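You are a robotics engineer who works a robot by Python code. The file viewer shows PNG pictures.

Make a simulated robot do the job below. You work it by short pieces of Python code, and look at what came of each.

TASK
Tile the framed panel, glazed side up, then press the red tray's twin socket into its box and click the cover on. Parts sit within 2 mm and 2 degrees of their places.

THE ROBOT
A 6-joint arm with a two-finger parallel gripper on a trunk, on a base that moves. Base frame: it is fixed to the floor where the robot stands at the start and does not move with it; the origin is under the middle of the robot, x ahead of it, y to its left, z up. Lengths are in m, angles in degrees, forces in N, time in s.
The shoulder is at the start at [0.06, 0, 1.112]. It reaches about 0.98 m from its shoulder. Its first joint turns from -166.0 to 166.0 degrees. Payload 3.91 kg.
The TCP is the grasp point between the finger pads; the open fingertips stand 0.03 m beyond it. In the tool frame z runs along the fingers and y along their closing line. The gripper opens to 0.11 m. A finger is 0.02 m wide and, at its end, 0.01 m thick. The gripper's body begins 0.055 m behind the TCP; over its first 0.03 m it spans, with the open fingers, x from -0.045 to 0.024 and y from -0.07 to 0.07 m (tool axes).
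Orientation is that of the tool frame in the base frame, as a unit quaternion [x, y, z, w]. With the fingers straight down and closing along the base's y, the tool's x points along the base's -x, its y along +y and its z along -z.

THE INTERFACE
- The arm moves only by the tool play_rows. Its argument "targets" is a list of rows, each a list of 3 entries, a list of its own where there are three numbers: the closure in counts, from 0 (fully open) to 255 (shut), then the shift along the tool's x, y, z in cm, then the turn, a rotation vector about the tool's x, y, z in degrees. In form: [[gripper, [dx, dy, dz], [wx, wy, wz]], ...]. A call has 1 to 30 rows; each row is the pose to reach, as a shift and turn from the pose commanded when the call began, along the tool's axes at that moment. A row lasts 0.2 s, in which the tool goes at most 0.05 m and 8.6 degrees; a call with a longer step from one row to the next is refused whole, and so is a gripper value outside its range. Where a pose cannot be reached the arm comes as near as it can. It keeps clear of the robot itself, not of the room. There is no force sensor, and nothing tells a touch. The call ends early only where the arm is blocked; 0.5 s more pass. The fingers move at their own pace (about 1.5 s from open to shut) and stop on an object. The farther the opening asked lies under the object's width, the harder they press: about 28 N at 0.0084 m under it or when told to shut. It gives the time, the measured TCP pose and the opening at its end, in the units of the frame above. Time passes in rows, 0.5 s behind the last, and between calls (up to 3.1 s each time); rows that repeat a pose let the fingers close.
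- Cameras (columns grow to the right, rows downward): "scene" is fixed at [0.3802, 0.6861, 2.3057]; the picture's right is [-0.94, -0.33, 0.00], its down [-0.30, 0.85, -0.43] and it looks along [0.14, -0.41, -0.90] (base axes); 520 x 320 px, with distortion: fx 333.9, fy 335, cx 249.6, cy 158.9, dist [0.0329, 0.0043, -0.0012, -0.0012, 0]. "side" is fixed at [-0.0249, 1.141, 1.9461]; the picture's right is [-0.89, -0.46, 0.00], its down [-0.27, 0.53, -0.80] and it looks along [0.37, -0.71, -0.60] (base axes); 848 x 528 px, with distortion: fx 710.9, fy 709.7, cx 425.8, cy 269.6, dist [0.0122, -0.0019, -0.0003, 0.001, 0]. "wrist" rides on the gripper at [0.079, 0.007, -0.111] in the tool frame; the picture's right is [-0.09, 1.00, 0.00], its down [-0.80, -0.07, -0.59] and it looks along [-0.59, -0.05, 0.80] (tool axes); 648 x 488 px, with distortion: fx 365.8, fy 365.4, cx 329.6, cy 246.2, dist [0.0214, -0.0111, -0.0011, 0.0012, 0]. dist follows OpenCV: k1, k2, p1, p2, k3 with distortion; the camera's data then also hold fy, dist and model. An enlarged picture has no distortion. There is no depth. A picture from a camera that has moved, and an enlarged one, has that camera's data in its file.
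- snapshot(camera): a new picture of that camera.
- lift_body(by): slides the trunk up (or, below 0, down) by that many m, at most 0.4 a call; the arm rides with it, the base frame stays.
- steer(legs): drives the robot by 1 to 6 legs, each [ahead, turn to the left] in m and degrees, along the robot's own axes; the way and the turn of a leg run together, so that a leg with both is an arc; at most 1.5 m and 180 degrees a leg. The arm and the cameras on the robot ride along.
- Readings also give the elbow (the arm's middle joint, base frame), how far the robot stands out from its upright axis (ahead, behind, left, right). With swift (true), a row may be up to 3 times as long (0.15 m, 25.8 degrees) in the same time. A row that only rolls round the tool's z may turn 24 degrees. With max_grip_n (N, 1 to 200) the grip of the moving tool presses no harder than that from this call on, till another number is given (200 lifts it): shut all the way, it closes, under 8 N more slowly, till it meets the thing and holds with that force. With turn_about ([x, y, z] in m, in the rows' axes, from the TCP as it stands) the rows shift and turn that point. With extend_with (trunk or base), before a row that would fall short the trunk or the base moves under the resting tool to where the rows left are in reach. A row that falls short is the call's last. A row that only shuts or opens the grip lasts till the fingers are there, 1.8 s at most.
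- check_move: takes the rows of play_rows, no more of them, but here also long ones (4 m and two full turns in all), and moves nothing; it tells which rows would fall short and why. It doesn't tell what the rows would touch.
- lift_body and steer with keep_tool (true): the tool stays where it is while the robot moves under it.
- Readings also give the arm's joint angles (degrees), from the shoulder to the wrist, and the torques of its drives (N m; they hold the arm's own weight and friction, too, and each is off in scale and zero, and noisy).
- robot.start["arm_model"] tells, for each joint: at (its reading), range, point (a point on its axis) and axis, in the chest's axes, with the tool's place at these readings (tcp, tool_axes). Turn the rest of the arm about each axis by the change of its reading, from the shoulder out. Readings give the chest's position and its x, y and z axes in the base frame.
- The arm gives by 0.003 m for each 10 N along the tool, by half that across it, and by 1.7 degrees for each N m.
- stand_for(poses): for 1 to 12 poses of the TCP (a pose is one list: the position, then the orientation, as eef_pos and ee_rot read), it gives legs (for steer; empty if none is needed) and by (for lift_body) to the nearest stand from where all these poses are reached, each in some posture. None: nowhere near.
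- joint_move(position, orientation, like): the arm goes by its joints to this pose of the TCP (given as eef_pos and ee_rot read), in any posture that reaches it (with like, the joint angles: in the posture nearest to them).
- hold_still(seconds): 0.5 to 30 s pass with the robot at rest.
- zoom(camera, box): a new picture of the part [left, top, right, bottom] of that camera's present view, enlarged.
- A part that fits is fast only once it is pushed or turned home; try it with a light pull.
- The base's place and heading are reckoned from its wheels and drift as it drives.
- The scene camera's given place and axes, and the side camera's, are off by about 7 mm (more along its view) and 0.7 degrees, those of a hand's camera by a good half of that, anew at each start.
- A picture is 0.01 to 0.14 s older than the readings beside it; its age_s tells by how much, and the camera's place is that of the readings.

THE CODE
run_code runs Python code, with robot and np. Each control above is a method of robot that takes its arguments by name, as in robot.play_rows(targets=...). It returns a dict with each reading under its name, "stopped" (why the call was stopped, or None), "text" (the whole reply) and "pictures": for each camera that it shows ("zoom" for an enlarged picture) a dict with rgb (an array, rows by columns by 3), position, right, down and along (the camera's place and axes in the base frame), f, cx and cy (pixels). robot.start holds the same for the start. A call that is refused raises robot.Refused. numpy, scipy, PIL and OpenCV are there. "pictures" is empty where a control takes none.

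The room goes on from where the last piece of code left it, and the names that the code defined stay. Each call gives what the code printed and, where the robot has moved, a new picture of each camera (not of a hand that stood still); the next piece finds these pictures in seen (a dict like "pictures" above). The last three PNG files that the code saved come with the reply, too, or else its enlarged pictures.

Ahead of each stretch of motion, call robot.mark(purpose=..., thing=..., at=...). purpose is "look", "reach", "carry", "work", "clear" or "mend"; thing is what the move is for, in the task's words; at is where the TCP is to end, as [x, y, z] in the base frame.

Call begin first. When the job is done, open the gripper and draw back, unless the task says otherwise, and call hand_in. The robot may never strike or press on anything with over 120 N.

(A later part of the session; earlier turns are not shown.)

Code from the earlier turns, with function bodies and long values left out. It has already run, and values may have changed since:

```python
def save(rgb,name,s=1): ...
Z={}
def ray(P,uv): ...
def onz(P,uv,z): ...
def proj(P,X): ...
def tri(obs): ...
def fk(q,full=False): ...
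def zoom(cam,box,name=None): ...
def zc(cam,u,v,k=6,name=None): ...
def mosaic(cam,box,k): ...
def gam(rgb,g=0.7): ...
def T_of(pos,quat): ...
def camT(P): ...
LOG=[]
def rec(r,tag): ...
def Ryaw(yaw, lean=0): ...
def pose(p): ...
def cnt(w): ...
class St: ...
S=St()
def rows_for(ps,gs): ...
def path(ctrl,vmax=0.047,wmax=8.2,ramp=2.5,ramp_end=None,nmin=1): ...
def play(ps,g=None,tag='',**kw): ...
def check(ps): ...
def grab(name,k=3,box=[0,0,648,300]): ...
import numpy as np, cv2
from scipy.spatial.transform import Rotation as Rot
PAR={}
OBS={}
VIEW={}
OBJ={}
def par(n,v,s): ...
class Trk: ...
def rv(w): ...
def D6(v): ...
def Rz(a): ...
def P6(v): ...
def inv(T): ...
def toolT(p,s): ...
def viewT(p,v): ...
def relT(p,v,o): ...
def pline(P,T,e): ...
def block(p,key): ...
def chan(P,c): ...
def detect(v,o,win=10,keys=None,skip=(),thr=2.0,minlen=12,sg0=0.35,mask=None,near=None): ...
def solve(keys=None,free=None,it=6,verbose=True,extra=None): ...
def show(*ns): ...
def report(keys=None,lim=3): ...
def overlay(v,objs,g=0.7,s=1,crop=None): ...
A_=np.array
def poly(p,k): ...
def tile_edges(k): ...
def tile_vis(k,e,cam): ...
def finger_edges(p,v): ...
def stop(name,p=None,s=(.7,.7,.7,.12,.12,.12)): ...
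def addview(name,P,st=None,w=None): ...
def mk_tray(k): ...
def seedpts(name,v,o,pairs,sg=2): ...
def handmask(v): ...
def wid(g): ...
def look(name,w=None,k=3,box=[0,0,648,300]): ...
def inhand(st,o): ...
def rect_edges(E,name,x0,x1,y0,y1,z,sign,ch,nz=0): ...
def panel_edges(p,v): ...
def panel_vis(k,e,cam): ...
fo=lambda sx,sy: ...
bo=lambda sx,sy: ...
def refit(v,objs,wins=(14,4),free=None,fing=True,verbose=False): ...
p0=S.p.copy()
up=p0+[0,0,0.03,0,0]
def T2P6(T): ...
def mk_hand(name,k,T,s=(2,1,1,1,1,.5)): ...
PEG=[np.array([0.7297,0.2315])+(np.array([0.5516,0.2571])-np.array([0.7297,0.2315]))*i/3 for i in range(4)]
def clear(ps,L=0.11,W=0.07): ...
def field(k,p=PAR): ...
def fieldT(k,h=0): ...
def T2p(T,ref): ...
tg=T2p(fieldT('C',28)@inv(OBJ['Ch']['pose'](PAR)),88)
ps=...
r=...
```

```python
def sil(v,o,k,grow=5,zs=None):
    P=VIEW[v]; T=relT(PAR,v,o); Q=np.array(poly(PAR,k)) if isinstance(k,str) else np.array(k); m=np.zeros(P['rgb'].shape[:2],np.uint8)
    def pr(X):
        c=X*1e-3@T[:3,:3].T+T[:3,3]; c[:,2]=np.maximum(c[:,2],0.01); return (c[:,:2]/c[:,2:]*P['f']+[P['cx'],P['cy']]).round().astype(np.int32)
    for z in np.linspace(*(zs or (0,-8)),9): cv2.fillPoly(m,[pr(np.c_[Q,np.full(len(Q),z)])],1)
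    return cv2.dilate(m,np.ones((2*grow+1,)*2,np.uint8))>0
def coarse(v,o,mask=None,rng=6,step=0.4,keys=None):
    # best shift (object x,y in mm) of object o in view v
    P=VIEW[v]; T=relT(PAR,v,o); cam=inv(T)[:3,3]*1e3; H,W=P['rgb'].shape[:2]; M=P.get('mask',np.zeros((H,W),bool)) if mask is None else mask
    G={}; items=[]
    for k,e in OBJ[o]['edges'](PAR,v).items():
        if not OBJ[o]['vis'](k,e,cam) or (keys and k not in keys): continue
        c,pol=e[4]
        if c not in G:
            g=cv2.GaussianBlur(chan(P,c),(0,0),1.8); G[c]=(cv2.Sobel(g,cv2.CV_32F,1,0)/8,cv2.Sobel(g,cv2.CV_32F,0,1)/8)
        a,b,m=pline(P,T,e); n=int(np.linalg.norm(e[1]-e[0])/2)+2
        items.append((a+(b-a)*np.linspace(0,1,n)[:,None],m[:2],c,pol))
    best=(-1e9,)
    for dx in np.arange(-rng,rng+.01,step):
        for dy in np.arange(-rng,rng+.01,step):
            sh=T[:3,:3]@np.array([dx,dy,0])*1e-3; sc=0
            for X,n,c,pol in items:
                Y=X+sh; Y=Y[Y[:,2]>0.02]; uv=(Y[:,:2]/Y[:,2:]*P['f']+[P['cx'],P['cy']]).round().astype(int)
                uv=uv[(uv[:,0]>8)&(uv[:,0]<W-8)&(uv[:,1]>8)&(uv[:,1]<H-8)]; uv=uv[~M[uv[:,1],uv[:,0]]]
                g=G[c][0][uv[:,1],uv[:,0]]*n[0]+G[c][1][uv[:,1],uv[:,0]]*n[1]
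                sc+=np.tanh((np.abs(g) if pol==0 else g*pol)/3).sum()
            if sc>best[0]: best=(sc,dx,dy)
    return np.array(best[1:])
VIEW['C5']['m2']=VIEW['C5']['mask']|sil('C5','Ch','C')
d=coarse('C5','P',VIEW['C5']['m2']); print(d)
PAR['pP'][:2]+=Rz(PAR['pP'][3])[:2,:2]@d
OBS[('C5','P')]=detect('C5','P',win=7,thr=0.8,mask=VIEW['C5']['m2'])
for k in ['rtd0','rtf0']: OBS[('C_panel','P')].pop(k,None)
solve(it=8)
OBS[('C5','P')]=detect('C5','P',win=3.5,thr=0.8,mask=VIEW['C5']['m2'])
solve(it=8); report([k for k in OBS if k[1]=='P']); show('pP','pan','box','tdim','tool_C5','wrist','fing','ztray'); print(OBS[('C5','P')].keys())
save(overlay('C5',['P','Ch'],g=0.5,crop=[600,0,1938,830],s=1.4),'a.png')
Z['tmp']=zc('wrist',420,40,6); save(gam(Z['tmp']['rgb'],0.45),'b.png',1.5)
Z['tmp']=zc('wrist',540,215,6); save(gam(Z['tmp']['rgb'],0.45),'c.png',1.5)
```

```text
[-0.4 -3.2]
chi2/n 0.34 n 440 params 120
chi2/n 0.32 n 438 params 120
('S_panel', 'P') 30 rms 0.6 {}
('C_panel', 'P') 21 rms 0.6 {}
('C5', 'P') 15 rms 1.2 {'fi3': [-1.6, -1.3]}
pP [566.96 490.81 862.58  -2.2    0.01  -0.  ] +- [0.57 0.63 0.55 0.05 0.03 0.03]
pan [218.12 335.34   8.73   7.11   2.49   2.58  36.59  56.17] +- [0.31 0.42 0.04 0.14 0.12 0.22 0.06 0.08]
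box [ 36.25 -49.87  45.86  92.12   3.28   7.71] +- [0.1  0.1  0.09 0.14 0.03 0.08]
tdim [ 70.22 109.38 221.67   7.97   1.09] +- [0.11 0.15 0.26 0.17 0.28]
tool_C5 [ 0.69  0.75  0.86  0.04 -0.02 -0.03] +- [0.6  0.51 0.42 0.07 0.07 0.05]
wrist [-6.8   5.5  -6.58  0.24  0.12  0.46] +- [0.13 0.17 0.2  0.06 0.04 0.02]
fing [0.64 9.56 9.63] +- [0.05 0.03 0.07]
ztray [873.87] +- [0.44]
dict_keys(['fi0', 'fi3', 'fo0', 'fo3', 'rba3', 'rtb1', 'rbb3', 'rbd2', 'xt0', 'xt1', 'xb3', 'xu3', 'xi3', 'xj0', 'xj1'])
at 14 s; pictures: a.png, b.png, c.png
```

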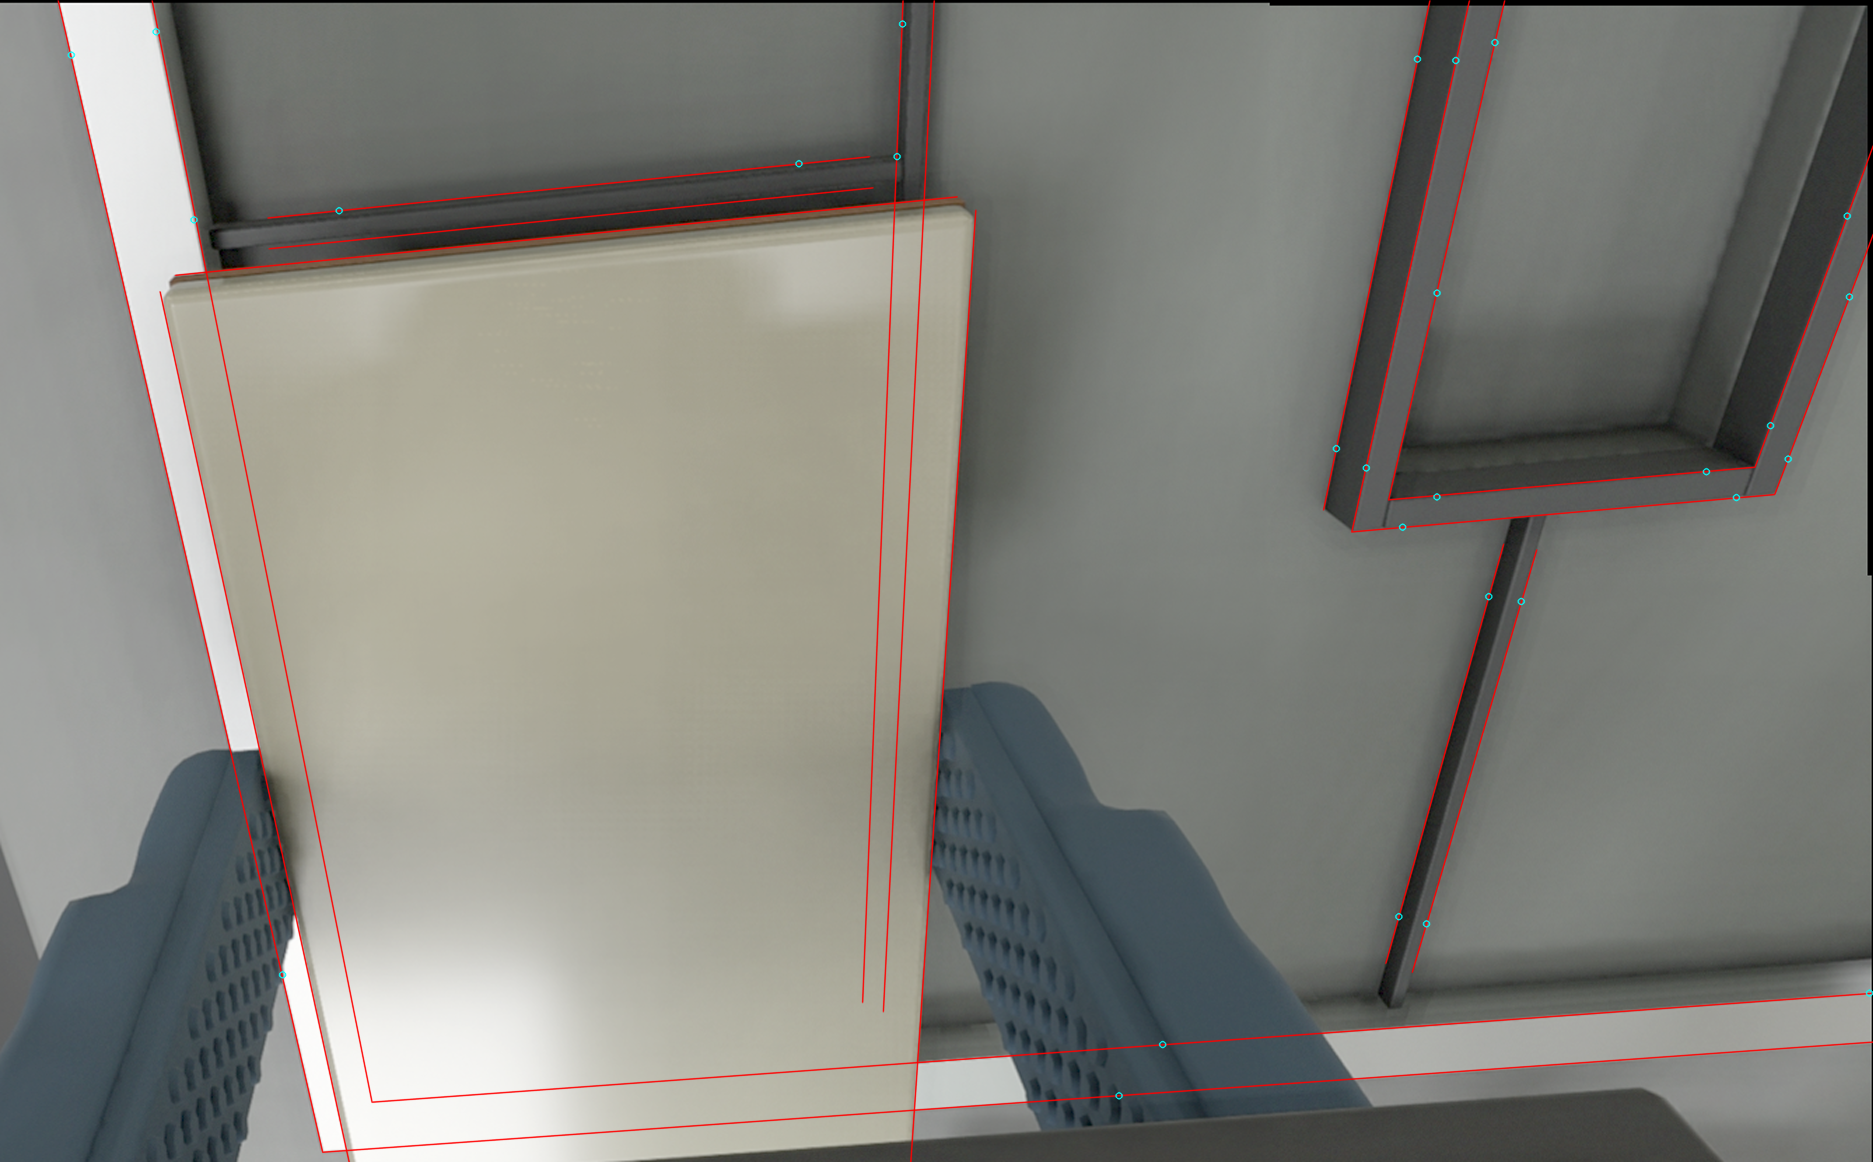

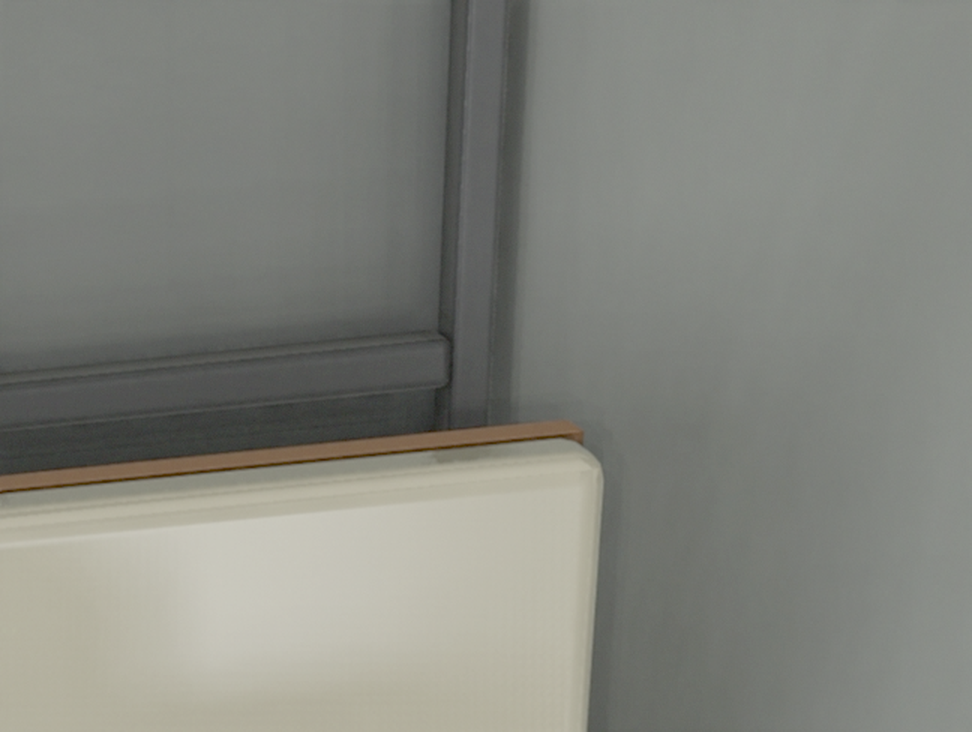

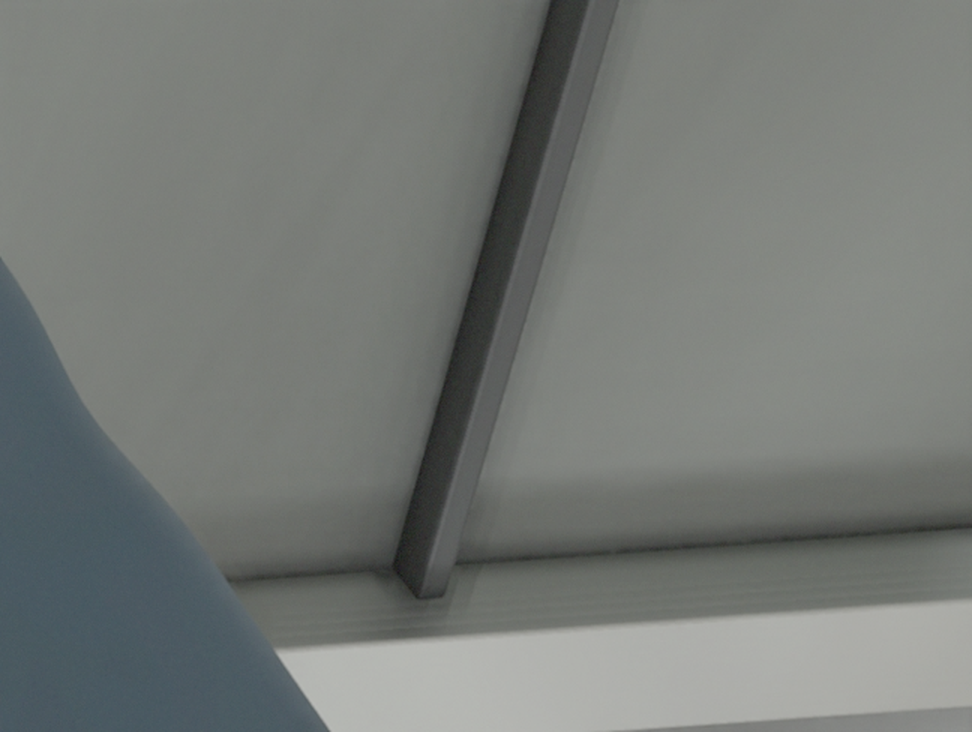

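```python
lib3=r'''
def rect_edges(E,name,x0,x1,y0,y1,z,sign,ch,nz=0,rho=0):
    Q=[(x0,y0),(x1,y0),(x1,y1),(x0,y1)]
    for i in range(4):
        a,b=A_(Q[i],float),A_(Q[(i+1)%4],float); d=(b-a)/np.hypot(*(b-a)); n=A_([d[1],-d[0]])*sign
        E[name+str(i)]=(A_([*(a-n*rho),z-rho]),A_([*(b-n*rho),z-rho]),rho,A_([n[0],n[1],nz]),ch,n)
_pc={}
def panel_edges(p,v):
    key=(p['pan'].tobytes(),p['box'].tobytes(),p['bev'].tobytes())
    if key in _pc: return _pc[key]
    if len(_pc)>200: _pc.clear()
    Wi,Li,fw,fh,rw,rh,cp,ry=p['pan']; bx,by,bw,bl,bt,bh=p['box']; rho,a=p['bev']; E={}
    rect_edges(E,'fi',-Wi/2,Wi/2,-Li/2,Li/2,fh,-1,('L',0),1,rho)
    rect_edges(E,'fj',-Wi/2-a,Wi/2+a,-Li/2-a,Li/2+a,fh,-1,('L',-1),1)
    rect_edges(E,'fo',-Wi/2-fw,Wi/2+fw,-Li/2-fw,Li/2+fw,fh,1,('L',0),1,rho)
    rect_edges(E,'fp',-Wi/2-fw+a,Wi/2+fw-a,-Li/2-fw+a,Li/2+fw-a,fh,1,('L',-1),1)
    R={'a':(-cp-rw/2,-cp+rw/2,-Li/2+6,Li/2-6,(1,3)),'b':(cp-rw/2,cp+rw/2,-Li/2+6,by-bl/2-6,(1,3)),'c':(cp-rw/2,cp+rw/2,by+bl/2+6,Li/2-6,(1,3)),
       'd':(-Wi/2+6,-cp-4,-ry-rw/2,-ry+rw/2,(0,2)),'e':(-cp+4,cp-4,ry-rw/2,ry+rw/2,(0,2)),'f':(bx+bw/2+6,Wi/2-6,-ry-rw/2,-ry+rw/2,(0,2))}
    for k,(x0,x1,y0,y1,ii) in R.items():
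        T={}; rect_edges(T,'rt'+k,x0,x1,y0,y1,rh,1,('L',1),1); rect_edges(T,'rb'+k,x0,x1,y0,y1,0,1,('L',1),-1); rect_edges(T,'ru'+k,x0,x1,y0,y1,rh,1,('L',-1),1)
        for kk in T:
            if int(kk[-1]) in ii: E[kk]=T[kk]
    rect_edges(E,'xt',bx-bw/2,bx+bw/2,by-bl/2,by+bl/2,bh,1,('L',1),1)
    rect_edges(E,'xb',bx-bw/2,bx+bw/2,by-bl/2,by+bl/2,0,1,('L',1),-1)
    rect_edges(E,'xu',bx-bw/2,bx+bw/2,by-bl/2,by+bl/2,bh,1,('L',-1),1)
    rect_edges(E,'xi',bx-bw/2+bt,bx+bw/2-bt,by-bl/2+bt,by+bl/2-bt,bh,-1,('L',1),1)
    rect_edges(E,'xj',bx-bw/2+bt,bx+bw/2-bt,by-bl/2+bt,by+bl/2-bt,bh,-1,('L',-1),1)
    _pc[key]=E
    return E
def panel_vis(k,e,cam):
    r=(cam-e[0]); s=r[:2]@e[5]/abs(r[2]); t=k[:2]
    if t in ('fi','fo'): return s<-0.01
    if t in ('fj','fp'): return s>0.15
    if t=='rt': return s<(-0.3 if cam[2]<600 else -0.1)
    if t in ('xt','xi'): return s<-0.01
    if t=='rb': return s>0.12
    if t=='xb': return s>0.01
    if t in ('xu','xj','ru'): return s>0.25
    return False
'''
open('lib3.py','w').write(lib3); exec(lib3)
par('bev',[0.5,0.3],[0.25,0.3]); OBJ['P'].update(edges=panel_edges,vis=panel_vis)
PAR['pan'][4:6]=[2.1,3.6]; PAR['pan'][3]=7.5
def field(k,p=PAR):
    cp,ry=p['pan'][6:8]
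    return {'C':(-2*cp,-2*ry),'E':(-2*cp,ry),'D':(0,-ry),'A':(0,2*ry),'B':(2*cp,-2*ry),'F':(2*cp,ry)}[k]
for w in (3.5,2.5):
    for v in ['S_panel','C_panel']: OBS[(v,'P')]={k:(a,b*(1.5 if k[0]=='r' else 1)) for k,(a,b) in detect(v,'P',win=w*0.8,thr=1.2).items() if not (v=='C_panel' and k[0]=='r')}
    OBS[('C5','P')]=detect('C5','P',win=w,thr=0.8,mask=VIEW['C5']['m2'])
    solve(it=6)
report([k for k in OBS if k[1]=='P'],2); show('pP','pan','box','bev','tdim','tool_C5'); print(OBS[('C5','P')].keys())
refit('C5',['Ch'],wins=(5,3),free=['hCh'],fing=False) if False else None
print({k:v[0].round(1).tolist() for k,v in detect('C5','Ch',win=5).items()}, {k:v[0].round(1).tolist() for k,v in OBS[('C4','Ch')].items()})
def off(st,h,k):
    T=inv(fieldT(k))@toolT(PAR,st)@OBJ[h]['pose'](PAR); o=T2P6(T); o[3]=(o[3]+90)%180-90; return o
print('tile vs field',off('C5','Ch','C'))
save(overlay('C5',['P','Ch'],g=0.5,crop=[600,0,1938,830],s=1.4),'a.png')
```

```text
chi2/n 0.30 n 428 params 122
chi2/n 0.30 n 430 params 122
('S_panel', 'P') 36 rms 0.5 {}
('C_panel', 'P') 10 rms 0.5 {}
('C5', 'P') 16 rms 1.0 {'fo3': [-1.0, -0.9], 'xj0': [-1.1, -0.2]}
pP [566.79 491.02 862.15  -2.2    0.01  -0.01] +- [0.58 0.63 0.55 0.05 0.03 0.03]
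pan [217.9  335.27   8.79   7.57   1.85   3.67  36.61  56.12] +- [0.39 0.47 0.21 0.19 0.05 0.09 0.06 0.09]
box [ 36.62 -50.17  45.89  92.16   3.29   7.76] +- [0.09 0.09 0.09 0.14 0.03 0.08]
bev [-0.06  0.1 ] +- [0.2  0.19]
tdim [ 70.23 109.39 221.73   7.96   1.09] +- [0.11 0.15 0.26 0.17 0.28]
tool_C5 [ 0.66  0.82  0.77  0.12  0.02 -0.03] +- [0.6  0.51 0.44 0.07 0.07 0.05]
dict_keys(['fj0', 'fj3', 'fo0', 'fo3', 'rba3', 'rtb1', 'rbb3', 'rub3', 'rbd2', 'xt0', 'xt1', 'xb3', 'xu3', 'xi3', 'xj0', 'xj1'])
{'t1': [[1259.4, 687.4], [1294.4, 173.6]], 'b2': [[1220.3, 145.8], [799.2, 188.2]], 't3': [[733.2, 277.4], [849.9, 813.2]]} {'t1': [[1256.0, 743.6], [1294.5, 179.8]], 'b2': [[1218.4, 146.7], [788.9, 189.8]], 't3': [[719.8, 235.1], [831.5, 749.3]]}
tile vs field [ 0.7802  2.1887 27.4306 -0.0152  0.0539  0.1728]
at 14 s; pictures: a.png
```

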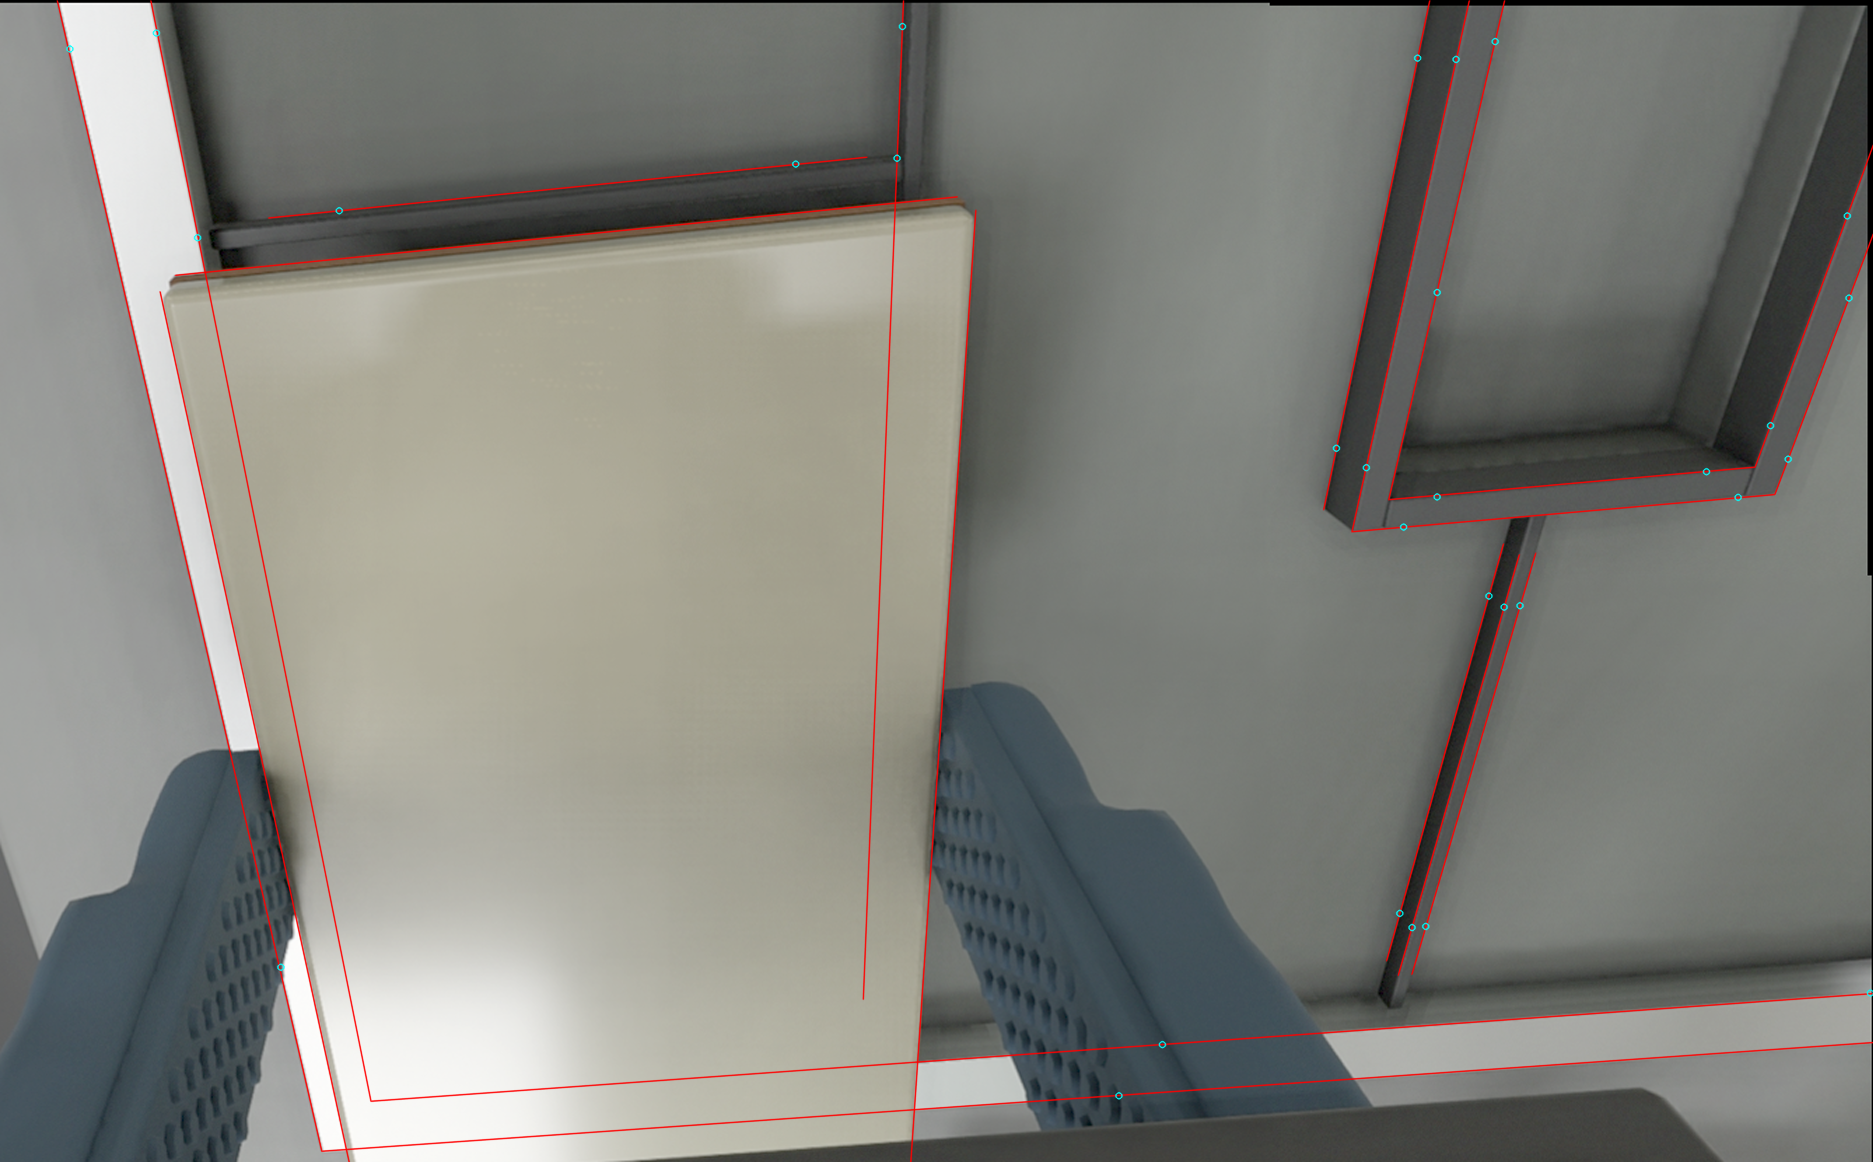

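```python
def aim(o,h,dx=0,dy=0):
    R=OBJ['P']['pose'](PAR)[:3,:3]; t=S.p.copy(); t[:3]+=R@np.array([dx-o[0],dy-o[1],h-o[2]])*1e-3; t[3]-=o[3]; return t
def fitpanel(v,h,k,wins=(6,3),placed=(),keys=None):
    m=VIEW[v]['mask']|(sil(v,h,k) if h else False)
    for o in placed: m=m|sil(v,o,o[0],grow=3)
    VIEW[v]['m2']=m; st='tool_'+VIEW[v]['stop']
    for w in wins:
        OBS[(v,'P')]=detect(v,'P',win=w,thr=0.8,mask=m,keys=keys); solve([(v,'P')],free=[st],verbose=False,extra=[])
    report([(v,'P')],2.5); show(st)
def carry_on(new,old): PAR['tool_'+new][:]=PAR['tool_'+old]
r=play(path([aim(off('C5','Ch','C'),9.7)],vmax=0.008,ramp=1,ramp_end=2),tag='C6')
look('C6',w=r['grip_width']); carry_on('C6','C5'); fitpanel('C6','Ch','C',wins=(8,3))
print('tile vs field',off('C6','Ch','C'))
print({k:v[0].round(1).tolist() for k,v in detect('C6','Ch',win=5).items()})
save(overlay('C6',['P','Ch'],g=0.5,crop=[600,0,1938,830],s=1.2),'a.png')
Z['tmp']=zc('side',360,432,6); save(gam(Z['tmp']['rgb'],0.6),'b.png',1.5)
```

```text
C6 rows 4 t 14.8 stopped None cmd [ 0.4884  0.3809  0.9062 87.9468  0.    ] err mm [-0.5  0.9 -1.6] rot(tool) [ 0.16 -0.   -0.11] w 0.0693 q [-51.0, 36.6, 0.0, 112.8, 0.3, 30.6, 142.8] chest [0.1209, 0.0006, 1.1121]
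('C6', 'P') 14 rms 1.2 {'fj3': [-1.0, -0.8], 'fo3': [-1.0, -0.8], 'xj0': [-1.2, -0.3]}
tool_C6 [ 1.22  0.88  0.58  0.14  0.   -0.  ] +- [0.05 0.05 0.11 0.06 0.05 0.02]
tile vs field [ 0.0554  0.5518  9.8994 -0.0303  0.0365  0.1907]
{'t1': [[1255.8, 742.8], [1293.8, 181.9]], 'b2': [[1220.3, 146.0], [804.4, 187.7]]}
at 15 s; pictures: scene, wrist, side, a.png, b.png
```

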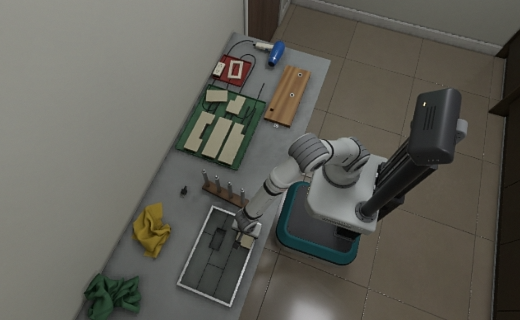

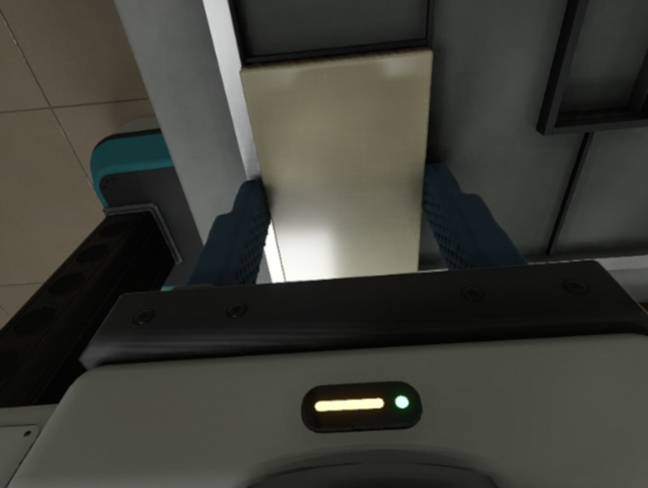

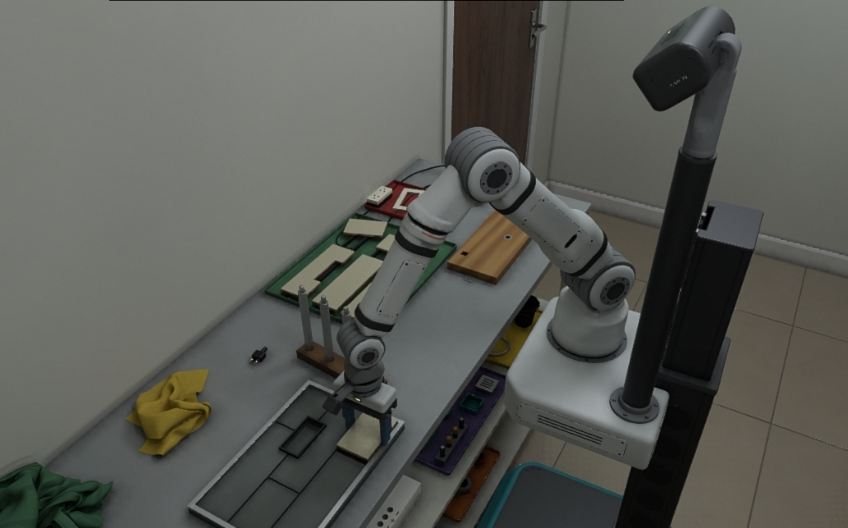

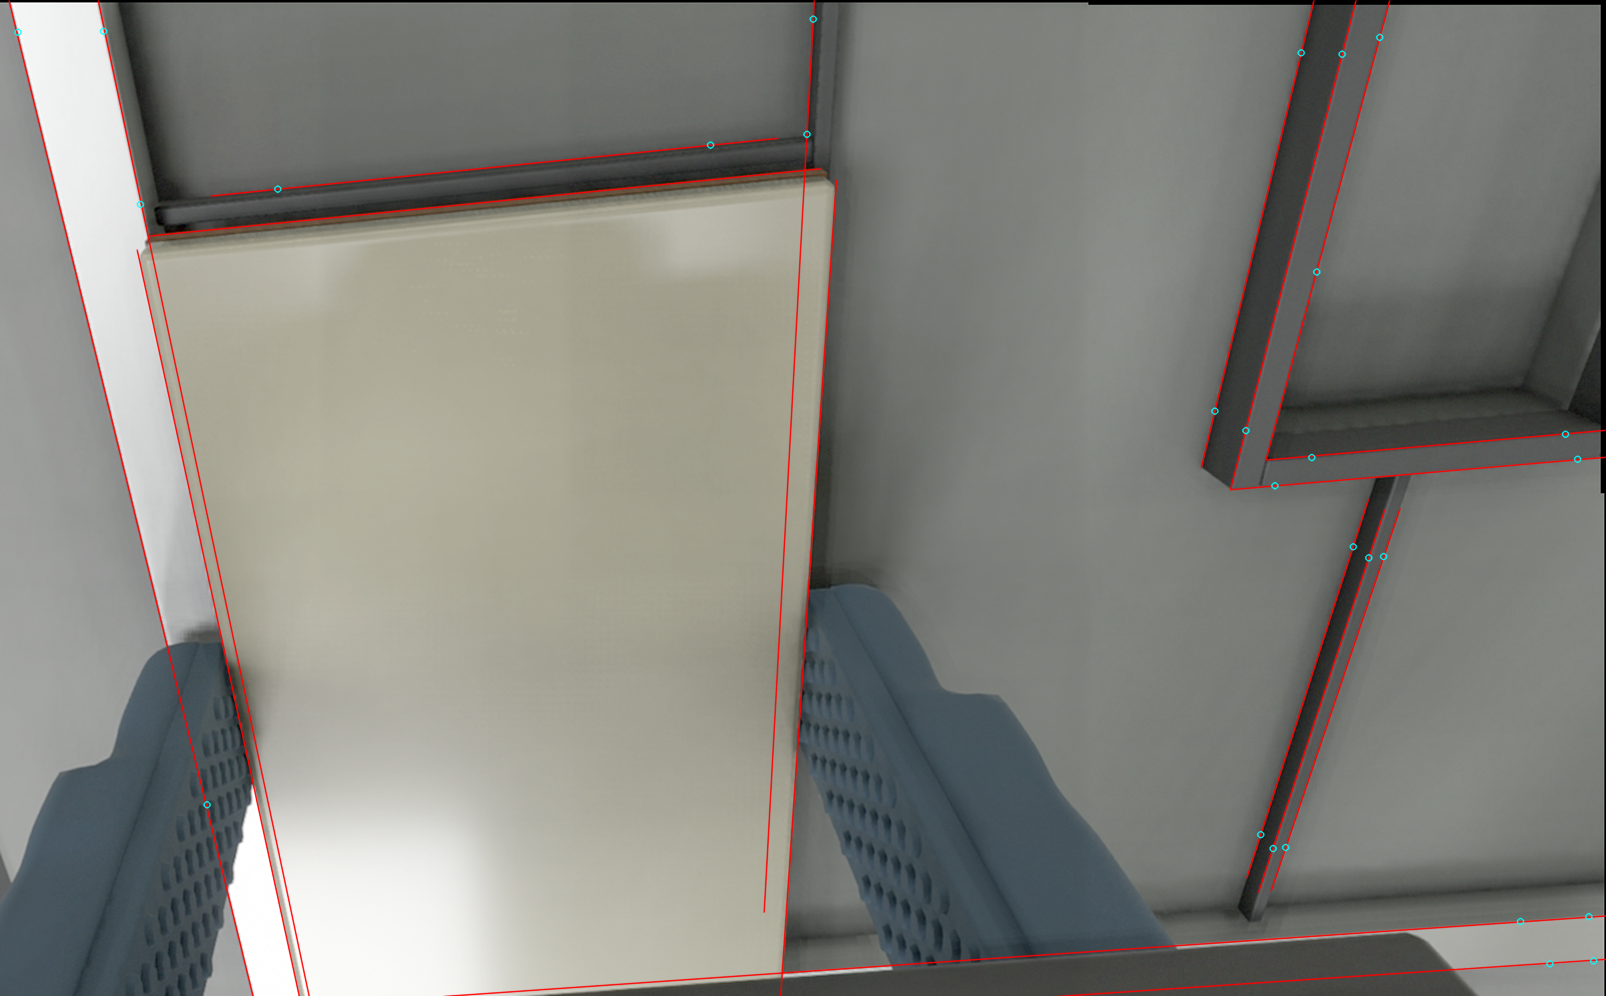

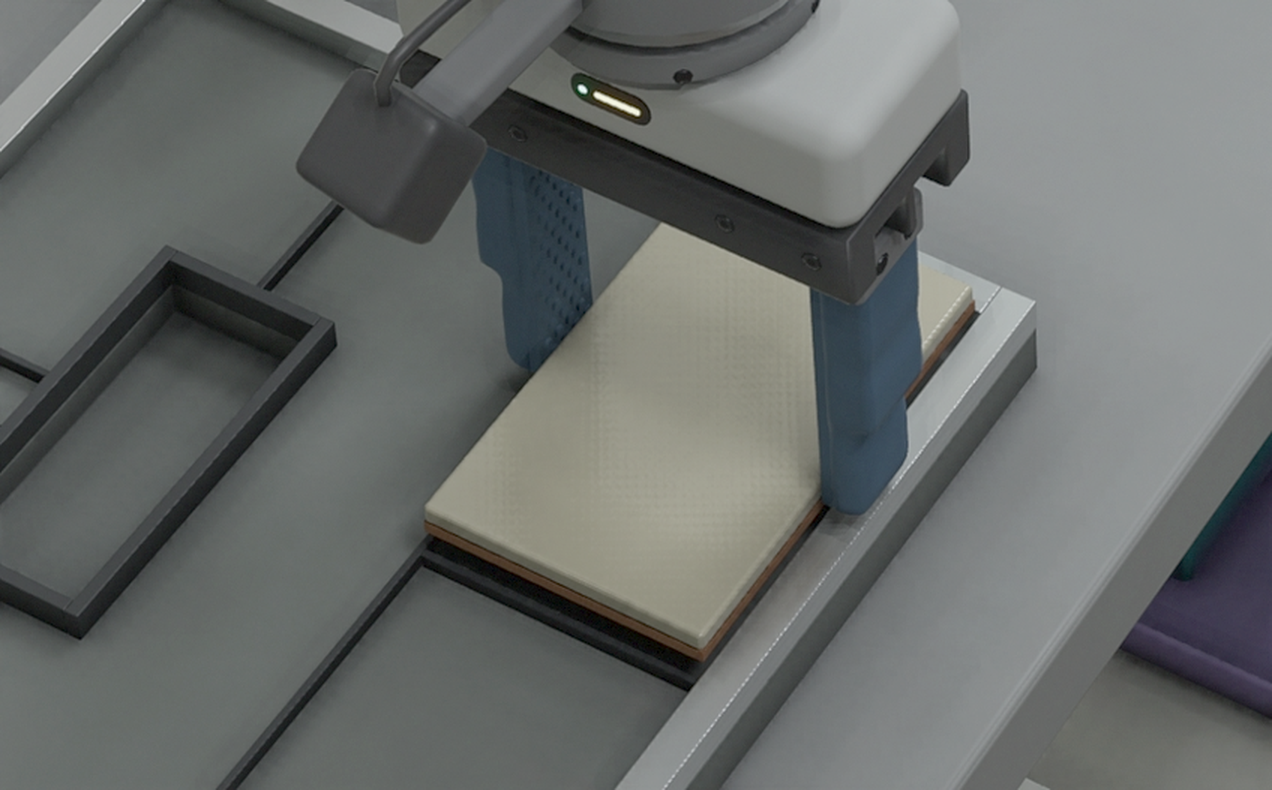

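```python
def sink(t):
    a=t.copy(); a[2]=S.p[2]+(t[2]-S.p[2])*0.2; b=t.copy(); b[2]=S.p[2]+(t[2]-S.p[2])*0.7
    return [a,b,t]
r=play(sink(aim(off('C6','Ch','C'),4.2)),tag='C7')
look('C7',w=r['grip_width']); carry_on('C7','C6'); fitpanel('C7','Ch','C',wins=(6,3))
print('tile vs field',off('C7','Ch','C'))
print({k:v[0].round(1).tolist() for k,v in detect('C7','Ch',win=5).items()})
Z['tmp']=zc('wrist',420,50,6); save(gam(Z['tmp']['rgb'],0.45),'a.png',1.2)
Z['tmp']=zc('wrist',260,65,6); save(gam(Z['tmp']['rgb'],0.45),'c.png',1.2)
Z['tmp']=zc('side',360,432,6); save(gam(Z['tmp']['rgb'],0.6),'b.png',1.5)
```

```text
C7 rows 3 t 15.6 stopped None cmd [ 0.4884  0.3804  0.9005 87.9771  0.    ] err mm [-0.2 -0.1  1.9] rot(tool) [ 0.32 -0.01 -0.08] w 0.0693 q [-50.9, 37.1, 0.0, 112.8, 0.6, 30.2, 142.4] chest [0.1197, 0.0, 1.1131]
('C7', 'P') 12 rms 1.3 {'fo3': [-1.6, -0.7]}
tool_C7 [ 0.94  0.65 -0.66  0.16 -0.01  0.06] +- [0.08 0.06 0.1  0.06 0.05 0.03]
tile vs field [-0.2384 -0.2857  5.4375 -0.0654  0.0223  0.2169]
{'t1': [[1255.6, 747.8], [1294.4, 174.4]], 'b2': [[1220.1, 146.3], [804.9, 187.8]], 't3': [[728.0, 253.1], [855.2, 837.5]]}
at 16 s; pictures: scene, wrist, side, a.png, c.png, b.png
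```

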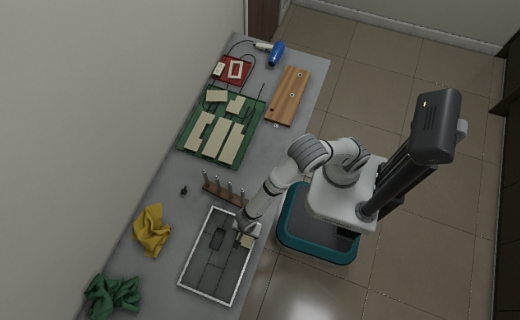

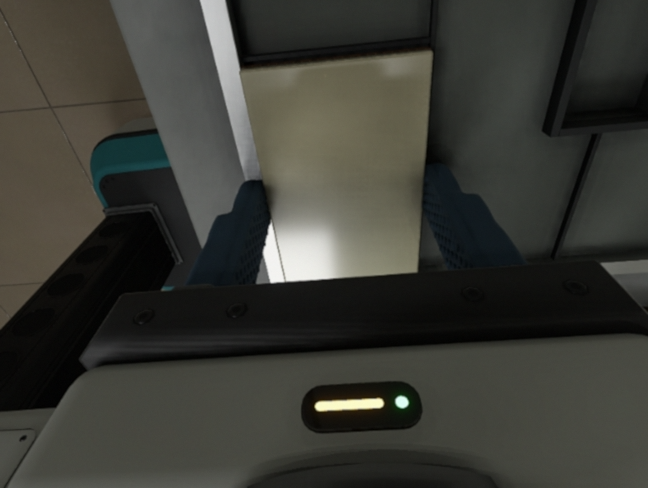

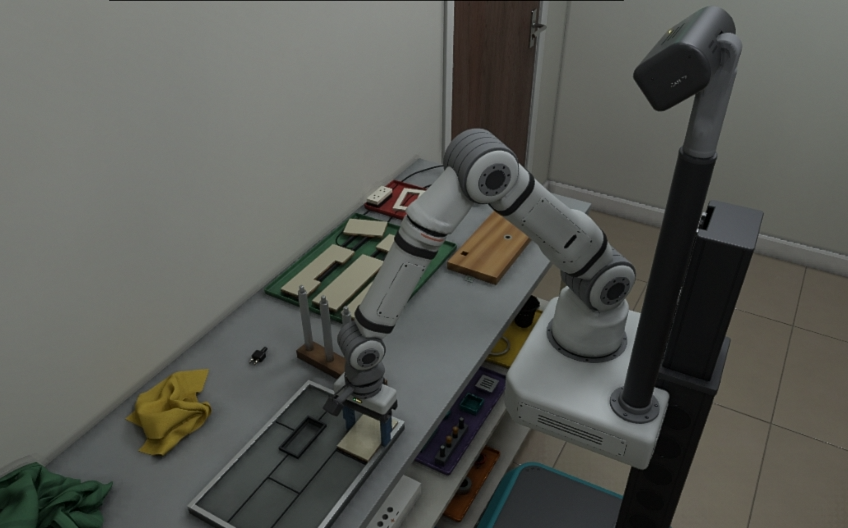

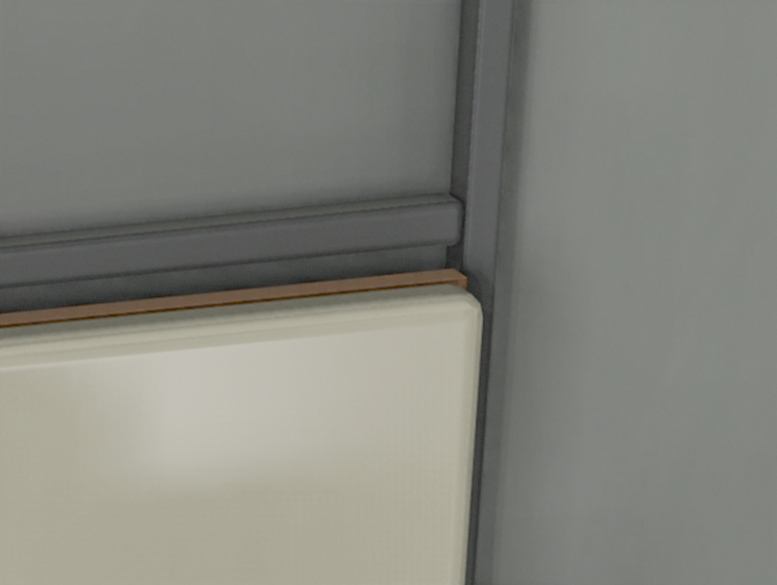

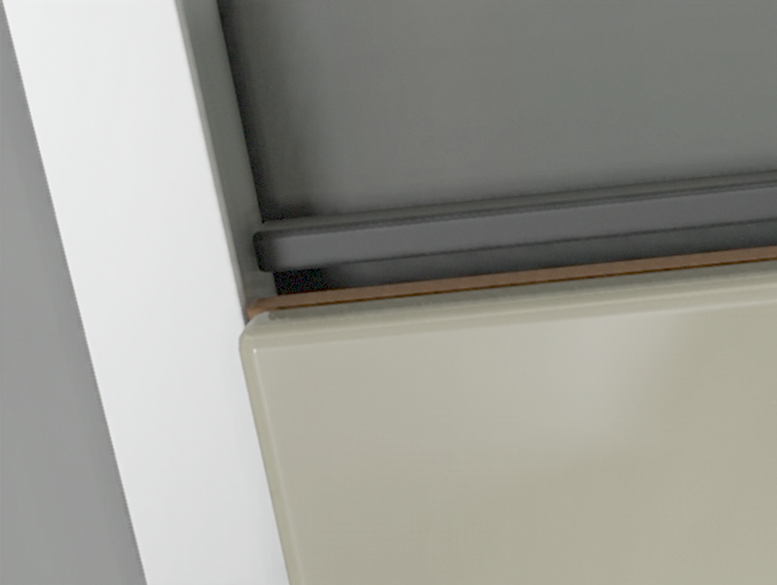

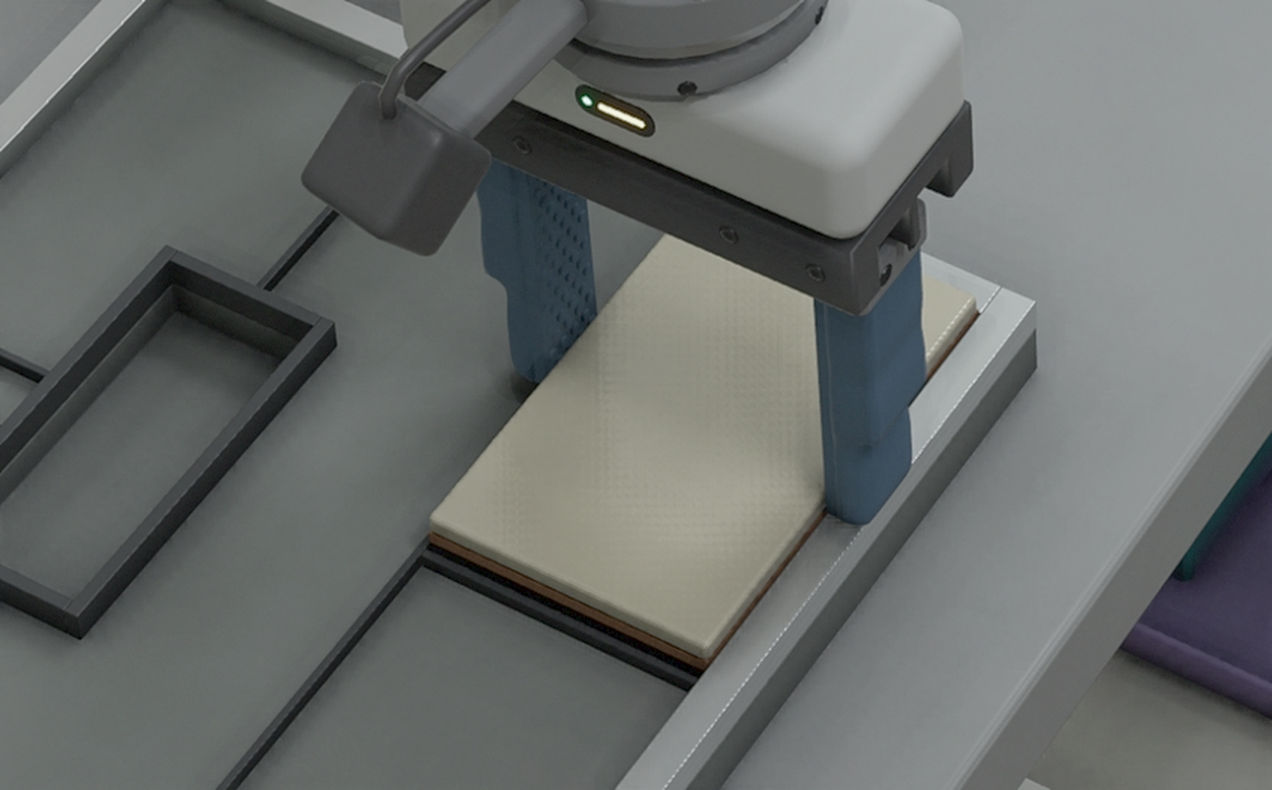

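```python
for d in LOG[-5:]: print(d['tag'],d['t'],d['joint torques'],d['chest axes'],d['trunk travel left (down, up)'],d['robot x, y, heading'],d['elbow'])
look('C7b',w=0.0693); carry_on('C7b','C7'); fitpanel('C7b','Ch','C',wins=(8,3))
print('tile vs field',off('C7b','Ch','C'))
r2=robot.snapshot(camera='wrist'); print(r2['text'])
Z['tmp']=zc('wrist',250,190,6); save(gam(Z['tmp']['rgb'],0.5),'a.png',1.2)
save(overlay('C7b',['P','Ch'],g=0.5,crop=[600,0,1938,830],s=1.2),'b.png')
```

```text
Cclose 7.7 [0.77, -24.5, -1.26, -5.99, 0.16, -0.31, 0.14] [[1.0, 0.0005, -0.0001], [-0.0005, 1.0, 0.0], [0.0001, 0.0, 1.0]] [-0.537, 0.073] [0.1192, 0.0005, 0.2] [0.4519, -0.114, 1.385]
C4 9.0 [0.59, -23.86, -1.16, -6.18, 0.27, -0.22, 0.07] [[1.0, 0.0005, -0.0001], [-0.0005, 1.0, 0.0], [0.0001, 0.0, 1.0]] [-0.537, 0.073] [0.1192, 0.0005, 0.2] [0.4383, -0.1088, 1.4021]
C5 13.6 [0.22, -22.43, -0.86, -5.46, 0.25, -0.4, 0.02] [[1.0, 0.0006, -0.0002], [-0.0006, 1.0, -0.0001], [0.0002, 0.0001, 1.0]] [-0.537, 0.073] [0.1192, 0.0005, 0.2] [0.3442, 0.2041, 1.4175]
C6 14.8 [1.04, -23.19, -1.36, -5.38, 0.18, -0.32, -0.02] [[1.0, 0.0006, -0.0001], [-0.0006, 1.0, -0.0002], [0.0001, 0.0002, 1.0]] [-0.537, 0.073] [0.1192, 0.0005, 0.2] [0.3466, 0.2085, 1.4084]
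C7 15.6 [0.24, -19.88, -1.15, -5.09, 0.34, -0.43, 0.02] [[1.0, 0.0006, 0.0001], [-0.0006, 1.0, 0.0001], [-0.0001, -0.0001, 1.0]] [-0.537, 0.073] [0.1192, 0.0005, 0.2] [0.353, 0.2107, 1.4099]
('C7b', 'P') 13 rms 1.4 {'fo3': [-1.5, -1.2], 'xj0': [-1.2, -0.6]}
tool_C7b [ 0.71  0.74 -0.65  0.2   0.02  0.01] +- [0.05 0.05 0.11 0.06 0.05 0.02]
tile vs field [-0.1642 -0.4929  5.4219 -0.0102  0.0565  0.2569]
taken
at 16 s; pictures: a.png, b.png
```

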